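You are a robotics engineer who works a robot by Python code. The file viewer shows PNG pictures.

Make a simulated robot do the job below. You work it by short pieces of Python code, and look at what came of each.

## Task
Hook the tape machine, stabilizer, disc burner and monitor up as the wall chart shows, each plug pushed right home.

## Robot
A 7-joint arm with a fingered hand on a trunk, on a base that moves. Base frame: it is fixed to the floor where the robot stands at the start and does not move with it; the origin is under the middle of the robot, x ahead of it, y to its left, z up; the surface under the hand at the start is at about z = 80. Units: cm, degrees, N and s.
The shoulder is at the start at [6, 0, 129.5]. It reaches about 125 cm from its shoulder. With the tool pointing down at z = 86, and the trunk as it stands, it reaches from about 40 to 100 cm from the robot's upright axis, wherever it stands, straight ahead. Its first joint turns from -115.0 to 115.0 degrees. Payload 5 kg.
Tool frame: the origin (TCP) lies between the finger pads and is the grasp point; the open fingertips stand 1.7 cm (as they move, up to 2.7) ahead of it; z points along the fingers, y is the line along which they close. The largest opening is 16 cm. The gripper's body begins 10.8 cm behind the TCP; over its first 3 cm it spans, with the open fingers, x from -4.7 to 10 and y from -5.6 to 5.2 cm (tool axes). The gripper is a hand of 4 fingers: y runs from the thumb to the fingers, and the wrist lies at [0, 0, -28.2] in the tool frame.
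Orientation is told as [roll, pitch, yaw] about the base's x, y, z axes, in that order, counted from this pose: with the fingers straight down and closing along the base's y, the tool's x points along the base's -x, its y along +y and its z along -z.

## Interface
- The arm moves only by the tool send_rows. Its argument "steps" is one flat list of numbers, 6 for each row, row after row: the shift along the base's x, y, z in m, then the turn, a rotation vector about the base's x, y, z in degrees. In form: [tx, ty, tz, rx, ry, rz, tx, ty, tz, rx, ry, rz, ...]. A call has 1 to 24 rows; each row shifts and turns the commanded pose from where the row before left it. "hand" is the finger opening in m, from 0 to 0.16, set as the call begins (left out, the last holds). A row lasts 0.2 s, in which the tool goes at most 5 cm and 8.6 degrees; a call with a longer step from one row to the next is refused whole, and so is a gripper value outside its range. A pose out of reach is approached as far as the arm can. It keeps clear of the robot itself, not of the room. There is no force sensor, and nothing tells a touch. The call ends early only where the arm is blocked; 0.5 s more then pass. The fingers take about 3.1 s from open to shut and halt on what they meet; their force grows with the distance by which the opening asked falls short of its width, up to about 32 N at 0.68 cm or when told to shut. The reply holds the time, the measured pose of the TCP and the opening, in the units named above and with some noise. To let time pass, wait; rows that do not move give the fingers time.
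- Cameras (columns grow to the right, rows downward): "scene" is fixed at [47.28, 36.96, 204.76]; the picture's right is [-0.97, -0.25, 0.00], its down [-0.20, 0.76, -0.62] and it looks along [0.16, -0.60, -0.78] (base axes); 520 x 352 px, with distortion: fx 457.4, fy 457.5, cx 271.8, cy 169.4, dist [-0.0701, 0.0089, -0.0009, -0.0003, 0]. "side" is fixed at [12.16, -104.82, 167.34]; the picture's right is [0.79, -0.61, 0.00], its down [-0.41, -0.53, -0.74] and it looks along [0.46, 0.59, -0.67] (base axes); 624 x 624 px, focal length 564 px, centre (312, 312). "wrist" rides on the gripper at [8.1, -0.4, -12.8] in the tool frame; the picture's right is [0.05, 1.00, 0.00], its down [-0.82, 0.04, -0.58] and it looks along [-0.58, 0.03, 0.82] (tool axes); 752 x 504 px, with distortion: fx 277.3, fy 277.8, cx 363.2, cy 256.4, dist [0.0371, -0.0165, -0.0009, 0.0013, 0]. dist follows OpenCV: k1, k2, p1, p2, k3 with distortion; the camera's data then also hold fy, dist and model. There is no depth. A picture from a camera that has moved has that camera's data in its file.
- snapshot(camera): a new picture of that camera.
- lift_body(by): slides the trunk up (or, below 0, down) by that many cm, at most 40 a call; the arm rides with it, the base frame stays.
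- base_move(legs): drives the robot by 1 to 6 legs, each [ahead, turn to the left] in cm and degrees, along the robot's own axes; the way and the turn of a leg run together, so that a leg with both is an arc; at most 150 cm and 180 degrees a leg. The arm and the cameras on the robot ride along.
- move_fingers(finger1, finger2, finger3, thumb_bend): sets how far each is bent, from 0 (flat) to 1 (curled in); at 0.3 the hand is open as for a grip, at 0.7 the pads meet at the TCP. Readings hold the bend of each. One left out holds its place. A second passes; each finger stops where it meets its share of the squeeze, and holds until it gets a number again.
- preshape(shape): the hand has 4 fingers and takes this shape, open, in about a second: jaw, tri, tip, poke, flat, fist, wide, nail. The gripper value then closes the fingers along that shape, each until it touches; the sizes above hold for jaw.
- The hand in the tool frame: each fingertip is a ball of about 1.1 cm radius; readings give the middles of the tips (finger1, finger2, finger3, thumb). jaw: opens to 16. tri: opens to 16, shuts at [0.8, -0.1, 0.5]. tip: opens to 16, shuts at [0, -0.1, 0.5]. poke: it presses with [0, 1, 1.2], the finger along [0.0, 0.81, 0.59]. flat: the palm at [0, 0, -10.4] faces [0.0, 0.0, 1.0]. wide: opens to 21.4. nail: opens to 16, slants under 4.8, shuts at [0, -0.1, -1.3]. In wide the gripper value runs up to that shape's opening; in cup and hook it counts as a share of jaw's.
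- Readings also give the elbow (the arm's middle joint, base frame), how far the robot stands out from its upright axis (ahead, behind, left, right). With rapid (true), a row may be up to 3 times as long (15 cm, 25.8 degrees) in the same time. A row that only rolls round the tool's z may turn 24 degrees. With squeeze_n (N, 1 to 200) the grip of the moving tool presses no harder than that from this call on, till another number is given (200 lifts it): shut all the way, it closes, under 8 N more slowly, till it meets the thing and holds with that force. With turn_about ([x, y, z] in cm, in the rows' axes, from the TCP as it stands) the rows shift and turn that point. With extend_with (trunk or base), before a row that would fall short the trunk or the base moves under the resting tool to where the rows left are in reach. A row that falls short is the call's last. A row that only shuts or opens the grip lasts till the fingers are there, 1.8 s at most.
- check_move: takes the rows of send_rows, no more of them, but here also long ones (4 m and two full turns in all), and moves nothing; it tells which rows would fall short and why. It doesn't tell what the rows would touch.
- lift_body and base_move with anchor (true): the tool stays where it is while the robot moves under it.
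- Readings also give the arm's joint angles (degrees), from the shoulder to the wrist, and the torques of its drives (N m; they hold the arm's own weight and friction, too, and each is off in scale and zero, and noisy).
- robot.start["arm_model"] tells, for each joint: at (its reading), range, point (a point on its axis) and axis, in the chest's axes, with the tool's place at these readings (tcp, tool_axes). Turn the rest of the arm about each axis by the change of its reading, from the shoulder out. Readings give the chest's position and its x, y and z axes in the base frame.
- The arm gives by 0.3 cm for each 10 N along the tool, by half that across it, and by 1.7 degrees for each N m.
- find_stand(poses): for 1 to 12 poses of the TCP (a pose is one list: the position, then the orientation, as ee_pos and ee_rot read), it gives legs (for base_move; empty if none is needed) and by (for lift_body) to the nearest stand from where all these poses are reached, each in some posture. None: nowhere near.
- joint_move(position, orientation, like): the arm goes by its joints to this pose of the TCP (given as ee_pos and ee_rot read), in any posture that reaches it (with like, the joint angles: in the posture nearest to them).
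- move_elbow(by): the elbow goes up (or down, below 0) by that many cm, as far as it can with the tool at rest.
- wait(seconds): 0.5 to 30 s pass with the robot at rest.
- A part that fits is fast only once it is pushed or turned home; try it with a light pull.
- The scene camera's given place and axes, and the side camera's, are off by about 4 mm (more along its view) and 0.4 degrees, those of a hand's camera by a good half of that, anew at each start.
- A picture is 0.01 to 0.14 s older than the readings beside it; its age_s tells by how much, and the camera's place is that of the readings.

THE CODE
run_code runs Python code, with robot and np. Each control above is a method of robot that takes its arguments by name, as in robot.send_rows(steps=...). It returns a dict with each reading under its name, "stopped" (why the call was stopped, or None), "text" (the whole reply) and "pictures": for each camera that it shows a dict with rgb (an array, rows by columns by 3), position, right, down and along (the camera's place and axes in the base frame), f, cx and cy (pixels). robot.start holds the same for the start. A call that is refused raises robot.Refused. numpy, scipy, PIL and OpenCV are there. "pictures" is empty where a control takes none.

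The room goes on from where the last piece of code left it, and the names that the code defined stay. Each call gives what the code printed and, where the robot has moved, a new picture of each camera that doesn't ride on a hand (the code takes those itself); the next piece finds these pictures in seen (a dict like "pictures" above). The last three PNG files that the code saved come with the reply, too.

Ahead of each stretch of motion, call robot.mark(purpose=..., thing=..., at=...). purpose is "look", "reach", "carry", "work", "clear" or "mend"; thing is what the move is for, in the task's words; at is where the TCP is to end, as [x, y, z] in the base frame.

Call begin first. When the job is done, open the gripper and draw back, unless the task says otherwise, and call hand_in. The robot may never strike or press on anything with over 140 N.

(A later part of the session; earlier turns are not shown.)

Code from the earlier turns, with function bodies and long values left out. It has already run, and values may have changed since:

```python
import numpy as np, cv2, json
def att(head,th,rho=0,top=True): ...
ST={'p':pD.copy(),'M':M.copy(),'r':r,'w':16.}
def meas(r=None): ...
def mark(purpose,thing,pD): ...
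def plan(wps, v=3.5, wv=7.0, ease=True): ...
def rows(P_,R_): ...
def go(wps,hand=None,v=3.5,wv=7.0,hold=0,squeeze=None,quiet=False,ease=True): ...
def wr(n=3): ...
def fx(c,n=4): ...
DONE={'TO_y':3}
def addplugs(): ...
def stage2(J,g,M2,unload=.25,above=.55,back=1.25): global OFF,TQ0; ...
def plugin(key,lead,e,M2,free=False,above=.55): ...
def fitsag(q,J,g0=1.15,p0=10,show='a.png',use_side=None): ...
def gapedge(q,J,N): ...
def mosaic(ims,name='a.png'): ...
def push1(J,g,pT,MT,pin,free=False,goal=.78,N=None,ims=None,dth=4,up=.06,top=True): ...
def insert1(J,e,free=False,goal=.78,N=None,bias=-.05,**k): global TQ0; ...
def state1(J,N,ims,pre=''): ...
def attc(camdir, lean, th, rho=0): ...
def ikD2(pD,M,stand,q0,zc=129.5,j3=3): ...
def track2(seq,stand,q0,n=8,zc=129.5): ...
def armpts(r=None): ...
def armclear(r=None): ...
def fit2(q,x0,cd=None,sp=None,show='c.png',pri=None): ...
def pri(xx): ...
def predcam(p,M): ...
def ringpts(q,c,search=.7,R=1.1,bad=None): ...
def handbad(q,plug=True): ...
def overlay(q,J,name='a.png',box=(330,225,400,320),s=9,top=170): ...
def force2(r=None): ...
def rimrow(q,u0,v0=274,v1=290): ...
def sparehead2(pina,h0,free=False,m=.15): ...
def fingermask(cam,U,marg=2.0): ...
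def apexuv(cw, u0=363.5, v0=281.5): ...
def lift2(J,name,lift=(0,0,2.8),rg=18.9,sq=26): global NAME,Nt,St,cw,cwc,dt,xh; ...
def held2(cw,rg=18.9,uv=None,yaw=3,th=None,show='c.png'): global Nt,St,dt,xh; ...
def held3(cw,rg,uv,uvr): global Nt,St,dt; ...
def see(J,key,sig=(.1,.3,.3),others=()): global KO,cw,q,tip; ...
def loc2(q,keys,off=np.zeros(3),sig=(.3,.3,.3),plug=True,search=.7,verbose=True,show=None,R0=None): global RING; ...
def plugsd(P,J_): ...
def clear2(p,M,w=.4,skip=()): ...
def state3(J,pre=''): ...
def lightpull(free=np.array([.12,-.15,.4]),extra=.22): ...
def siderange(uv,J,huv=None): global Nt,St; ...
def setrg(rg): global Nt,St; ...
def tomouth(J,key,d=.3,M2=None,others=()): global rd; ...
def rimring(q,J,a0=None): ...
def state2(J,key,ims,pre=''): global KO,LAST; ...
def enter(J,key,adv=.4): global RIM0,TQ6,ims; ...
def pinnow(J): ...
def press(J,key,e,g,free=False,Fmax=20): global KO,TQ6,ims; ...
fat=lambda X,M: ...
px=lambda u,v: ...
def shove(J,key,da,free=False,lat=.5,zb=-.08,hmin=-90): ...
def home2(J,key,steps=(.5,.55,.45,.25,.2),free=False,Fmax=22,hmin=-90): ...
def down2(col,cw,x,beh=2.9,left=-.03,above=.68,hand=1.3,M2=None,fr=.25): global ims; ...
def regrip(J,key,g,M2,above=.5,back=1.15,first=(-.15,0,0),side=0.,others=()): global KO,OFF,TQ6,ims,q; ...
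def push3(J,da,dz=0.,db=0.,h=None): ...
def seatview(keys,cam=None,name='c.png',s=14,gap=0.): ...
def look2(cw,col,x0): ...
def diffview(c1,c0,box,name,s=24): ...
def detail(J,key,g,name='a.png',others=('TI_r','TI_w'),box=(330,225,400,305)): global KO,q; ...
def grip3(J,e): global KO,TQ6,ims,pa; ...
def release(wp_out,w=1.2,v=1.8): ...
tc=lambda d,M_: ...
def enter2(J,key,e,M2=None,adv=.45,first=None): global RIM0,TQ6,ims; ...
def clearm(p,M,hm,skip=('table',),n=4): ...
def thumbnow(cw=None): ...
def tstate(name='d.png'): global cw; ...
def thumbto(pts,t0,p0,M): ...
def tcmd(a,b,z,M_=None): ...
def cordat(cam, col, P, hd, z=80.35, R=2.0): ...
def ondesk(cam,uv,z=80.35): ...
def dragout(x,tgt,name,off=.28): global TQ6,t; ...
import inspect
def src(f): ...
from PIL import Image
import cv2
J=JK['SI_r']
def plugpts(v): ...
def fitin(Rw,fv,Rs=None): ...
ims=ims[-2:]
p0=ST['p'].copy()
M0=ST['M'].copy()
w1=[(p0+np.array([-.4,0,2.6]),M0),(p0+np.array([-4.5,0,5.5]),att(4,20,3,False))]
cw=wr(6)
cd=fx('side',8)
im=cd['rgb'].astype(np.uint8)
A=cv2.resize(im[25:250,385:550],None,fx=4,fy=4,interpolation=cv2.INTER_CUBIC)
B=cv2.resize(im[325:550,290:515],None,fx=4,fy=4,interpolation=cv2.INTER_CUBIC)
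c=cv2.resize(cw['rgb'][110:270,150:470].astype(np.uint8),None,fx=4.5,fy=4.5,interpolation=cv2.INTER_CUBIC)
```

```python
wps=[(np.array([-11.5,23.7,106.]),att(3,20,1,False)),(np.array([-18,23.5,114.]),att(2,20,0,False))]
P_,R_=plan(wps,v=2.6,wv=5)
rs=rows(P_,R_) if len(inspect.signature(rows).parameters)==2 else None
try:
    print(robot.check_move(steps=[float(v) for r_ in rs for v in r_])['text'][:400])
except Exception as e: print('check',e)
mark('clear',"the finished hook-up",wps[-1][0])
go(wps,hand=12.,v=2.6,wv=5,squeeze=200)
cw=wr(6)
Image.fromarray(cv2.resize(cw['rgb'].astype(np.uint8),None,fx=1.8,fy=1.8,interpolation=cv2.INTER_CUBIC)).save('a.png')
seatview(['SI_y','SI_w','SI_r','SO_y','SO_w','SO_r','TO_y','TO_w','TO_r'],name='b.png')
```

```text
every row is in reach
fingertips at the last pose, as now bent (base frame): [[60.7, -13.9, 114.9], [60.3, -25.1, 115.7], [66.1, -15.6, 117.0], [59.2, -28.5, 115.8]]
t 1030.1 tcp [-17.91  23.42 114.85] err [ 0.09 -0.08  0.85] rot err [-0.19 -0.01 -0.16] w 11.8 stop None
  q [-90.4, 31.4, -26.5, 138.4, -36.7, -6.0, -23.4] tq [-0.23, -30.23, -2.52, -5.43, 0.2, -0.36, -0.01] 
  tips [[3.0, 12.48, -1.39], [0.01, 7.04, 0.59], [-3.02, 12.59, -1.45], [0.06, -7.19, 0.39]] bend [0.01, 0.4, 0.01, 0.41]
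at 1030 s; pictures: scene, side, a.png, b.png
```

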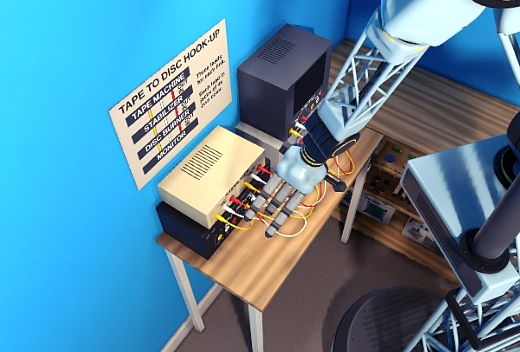

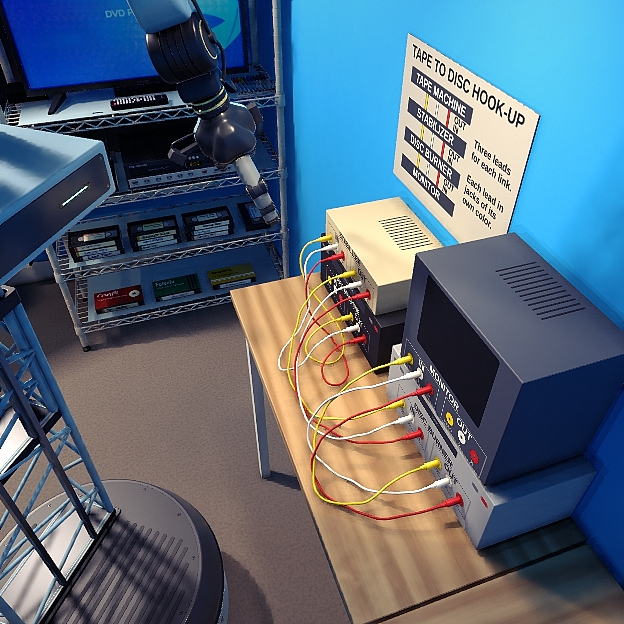

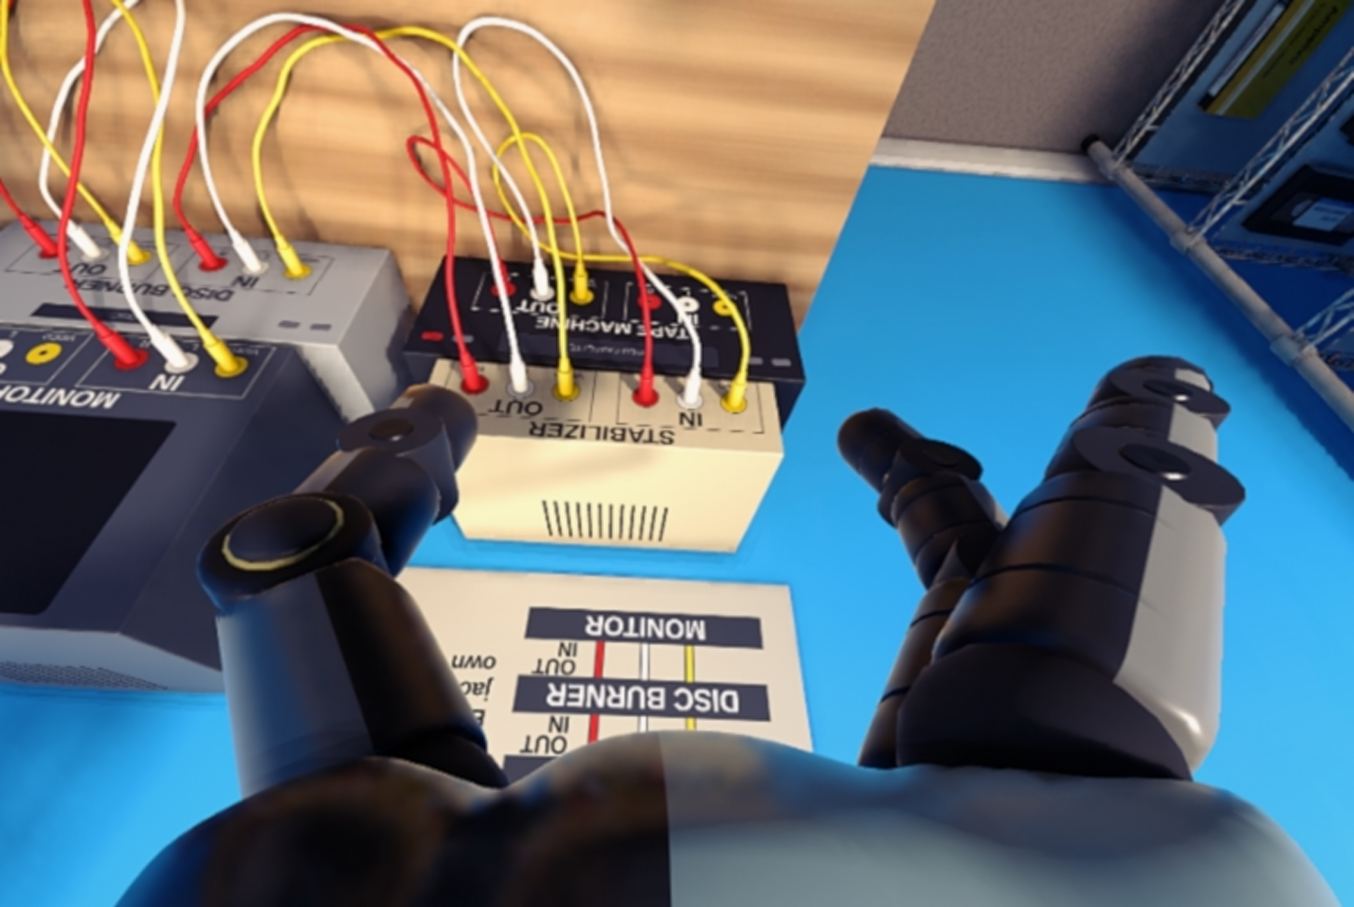

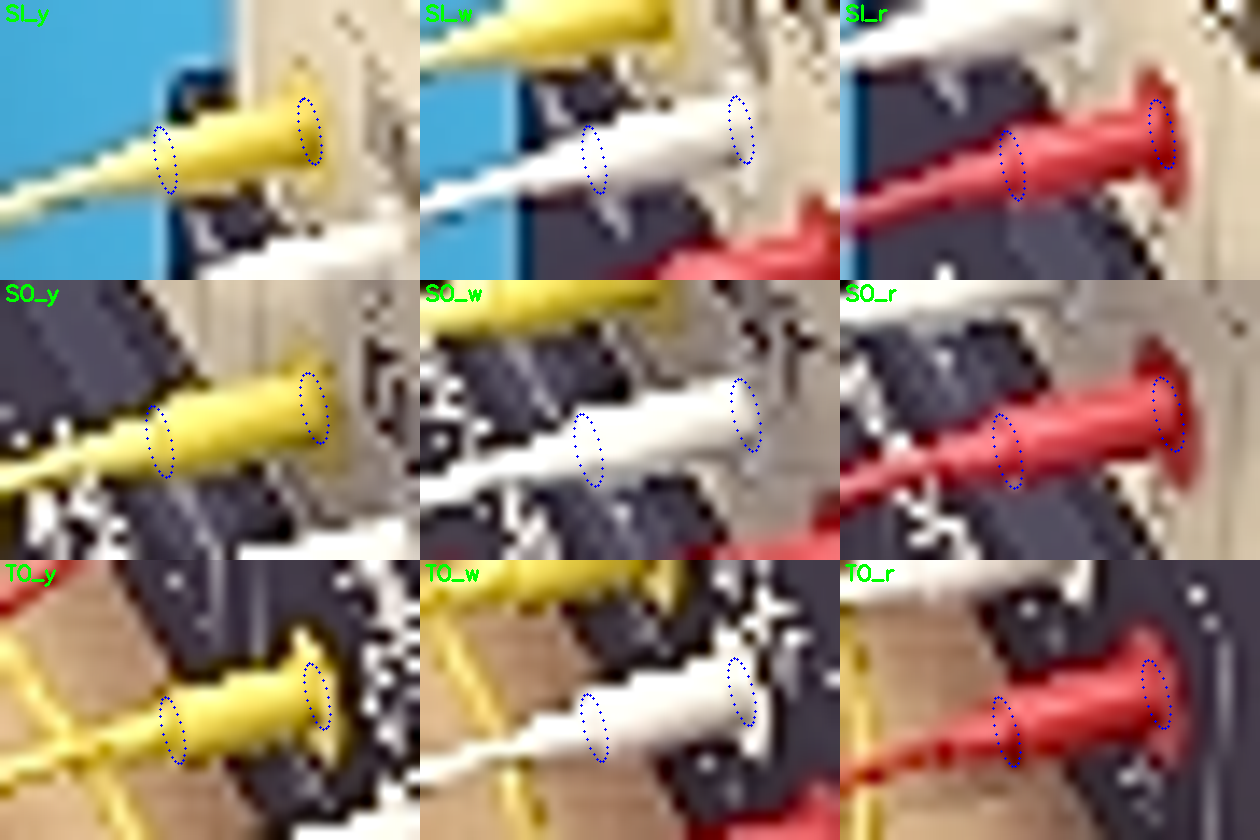

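Request:
hand_in()

```text
Handed in.
```

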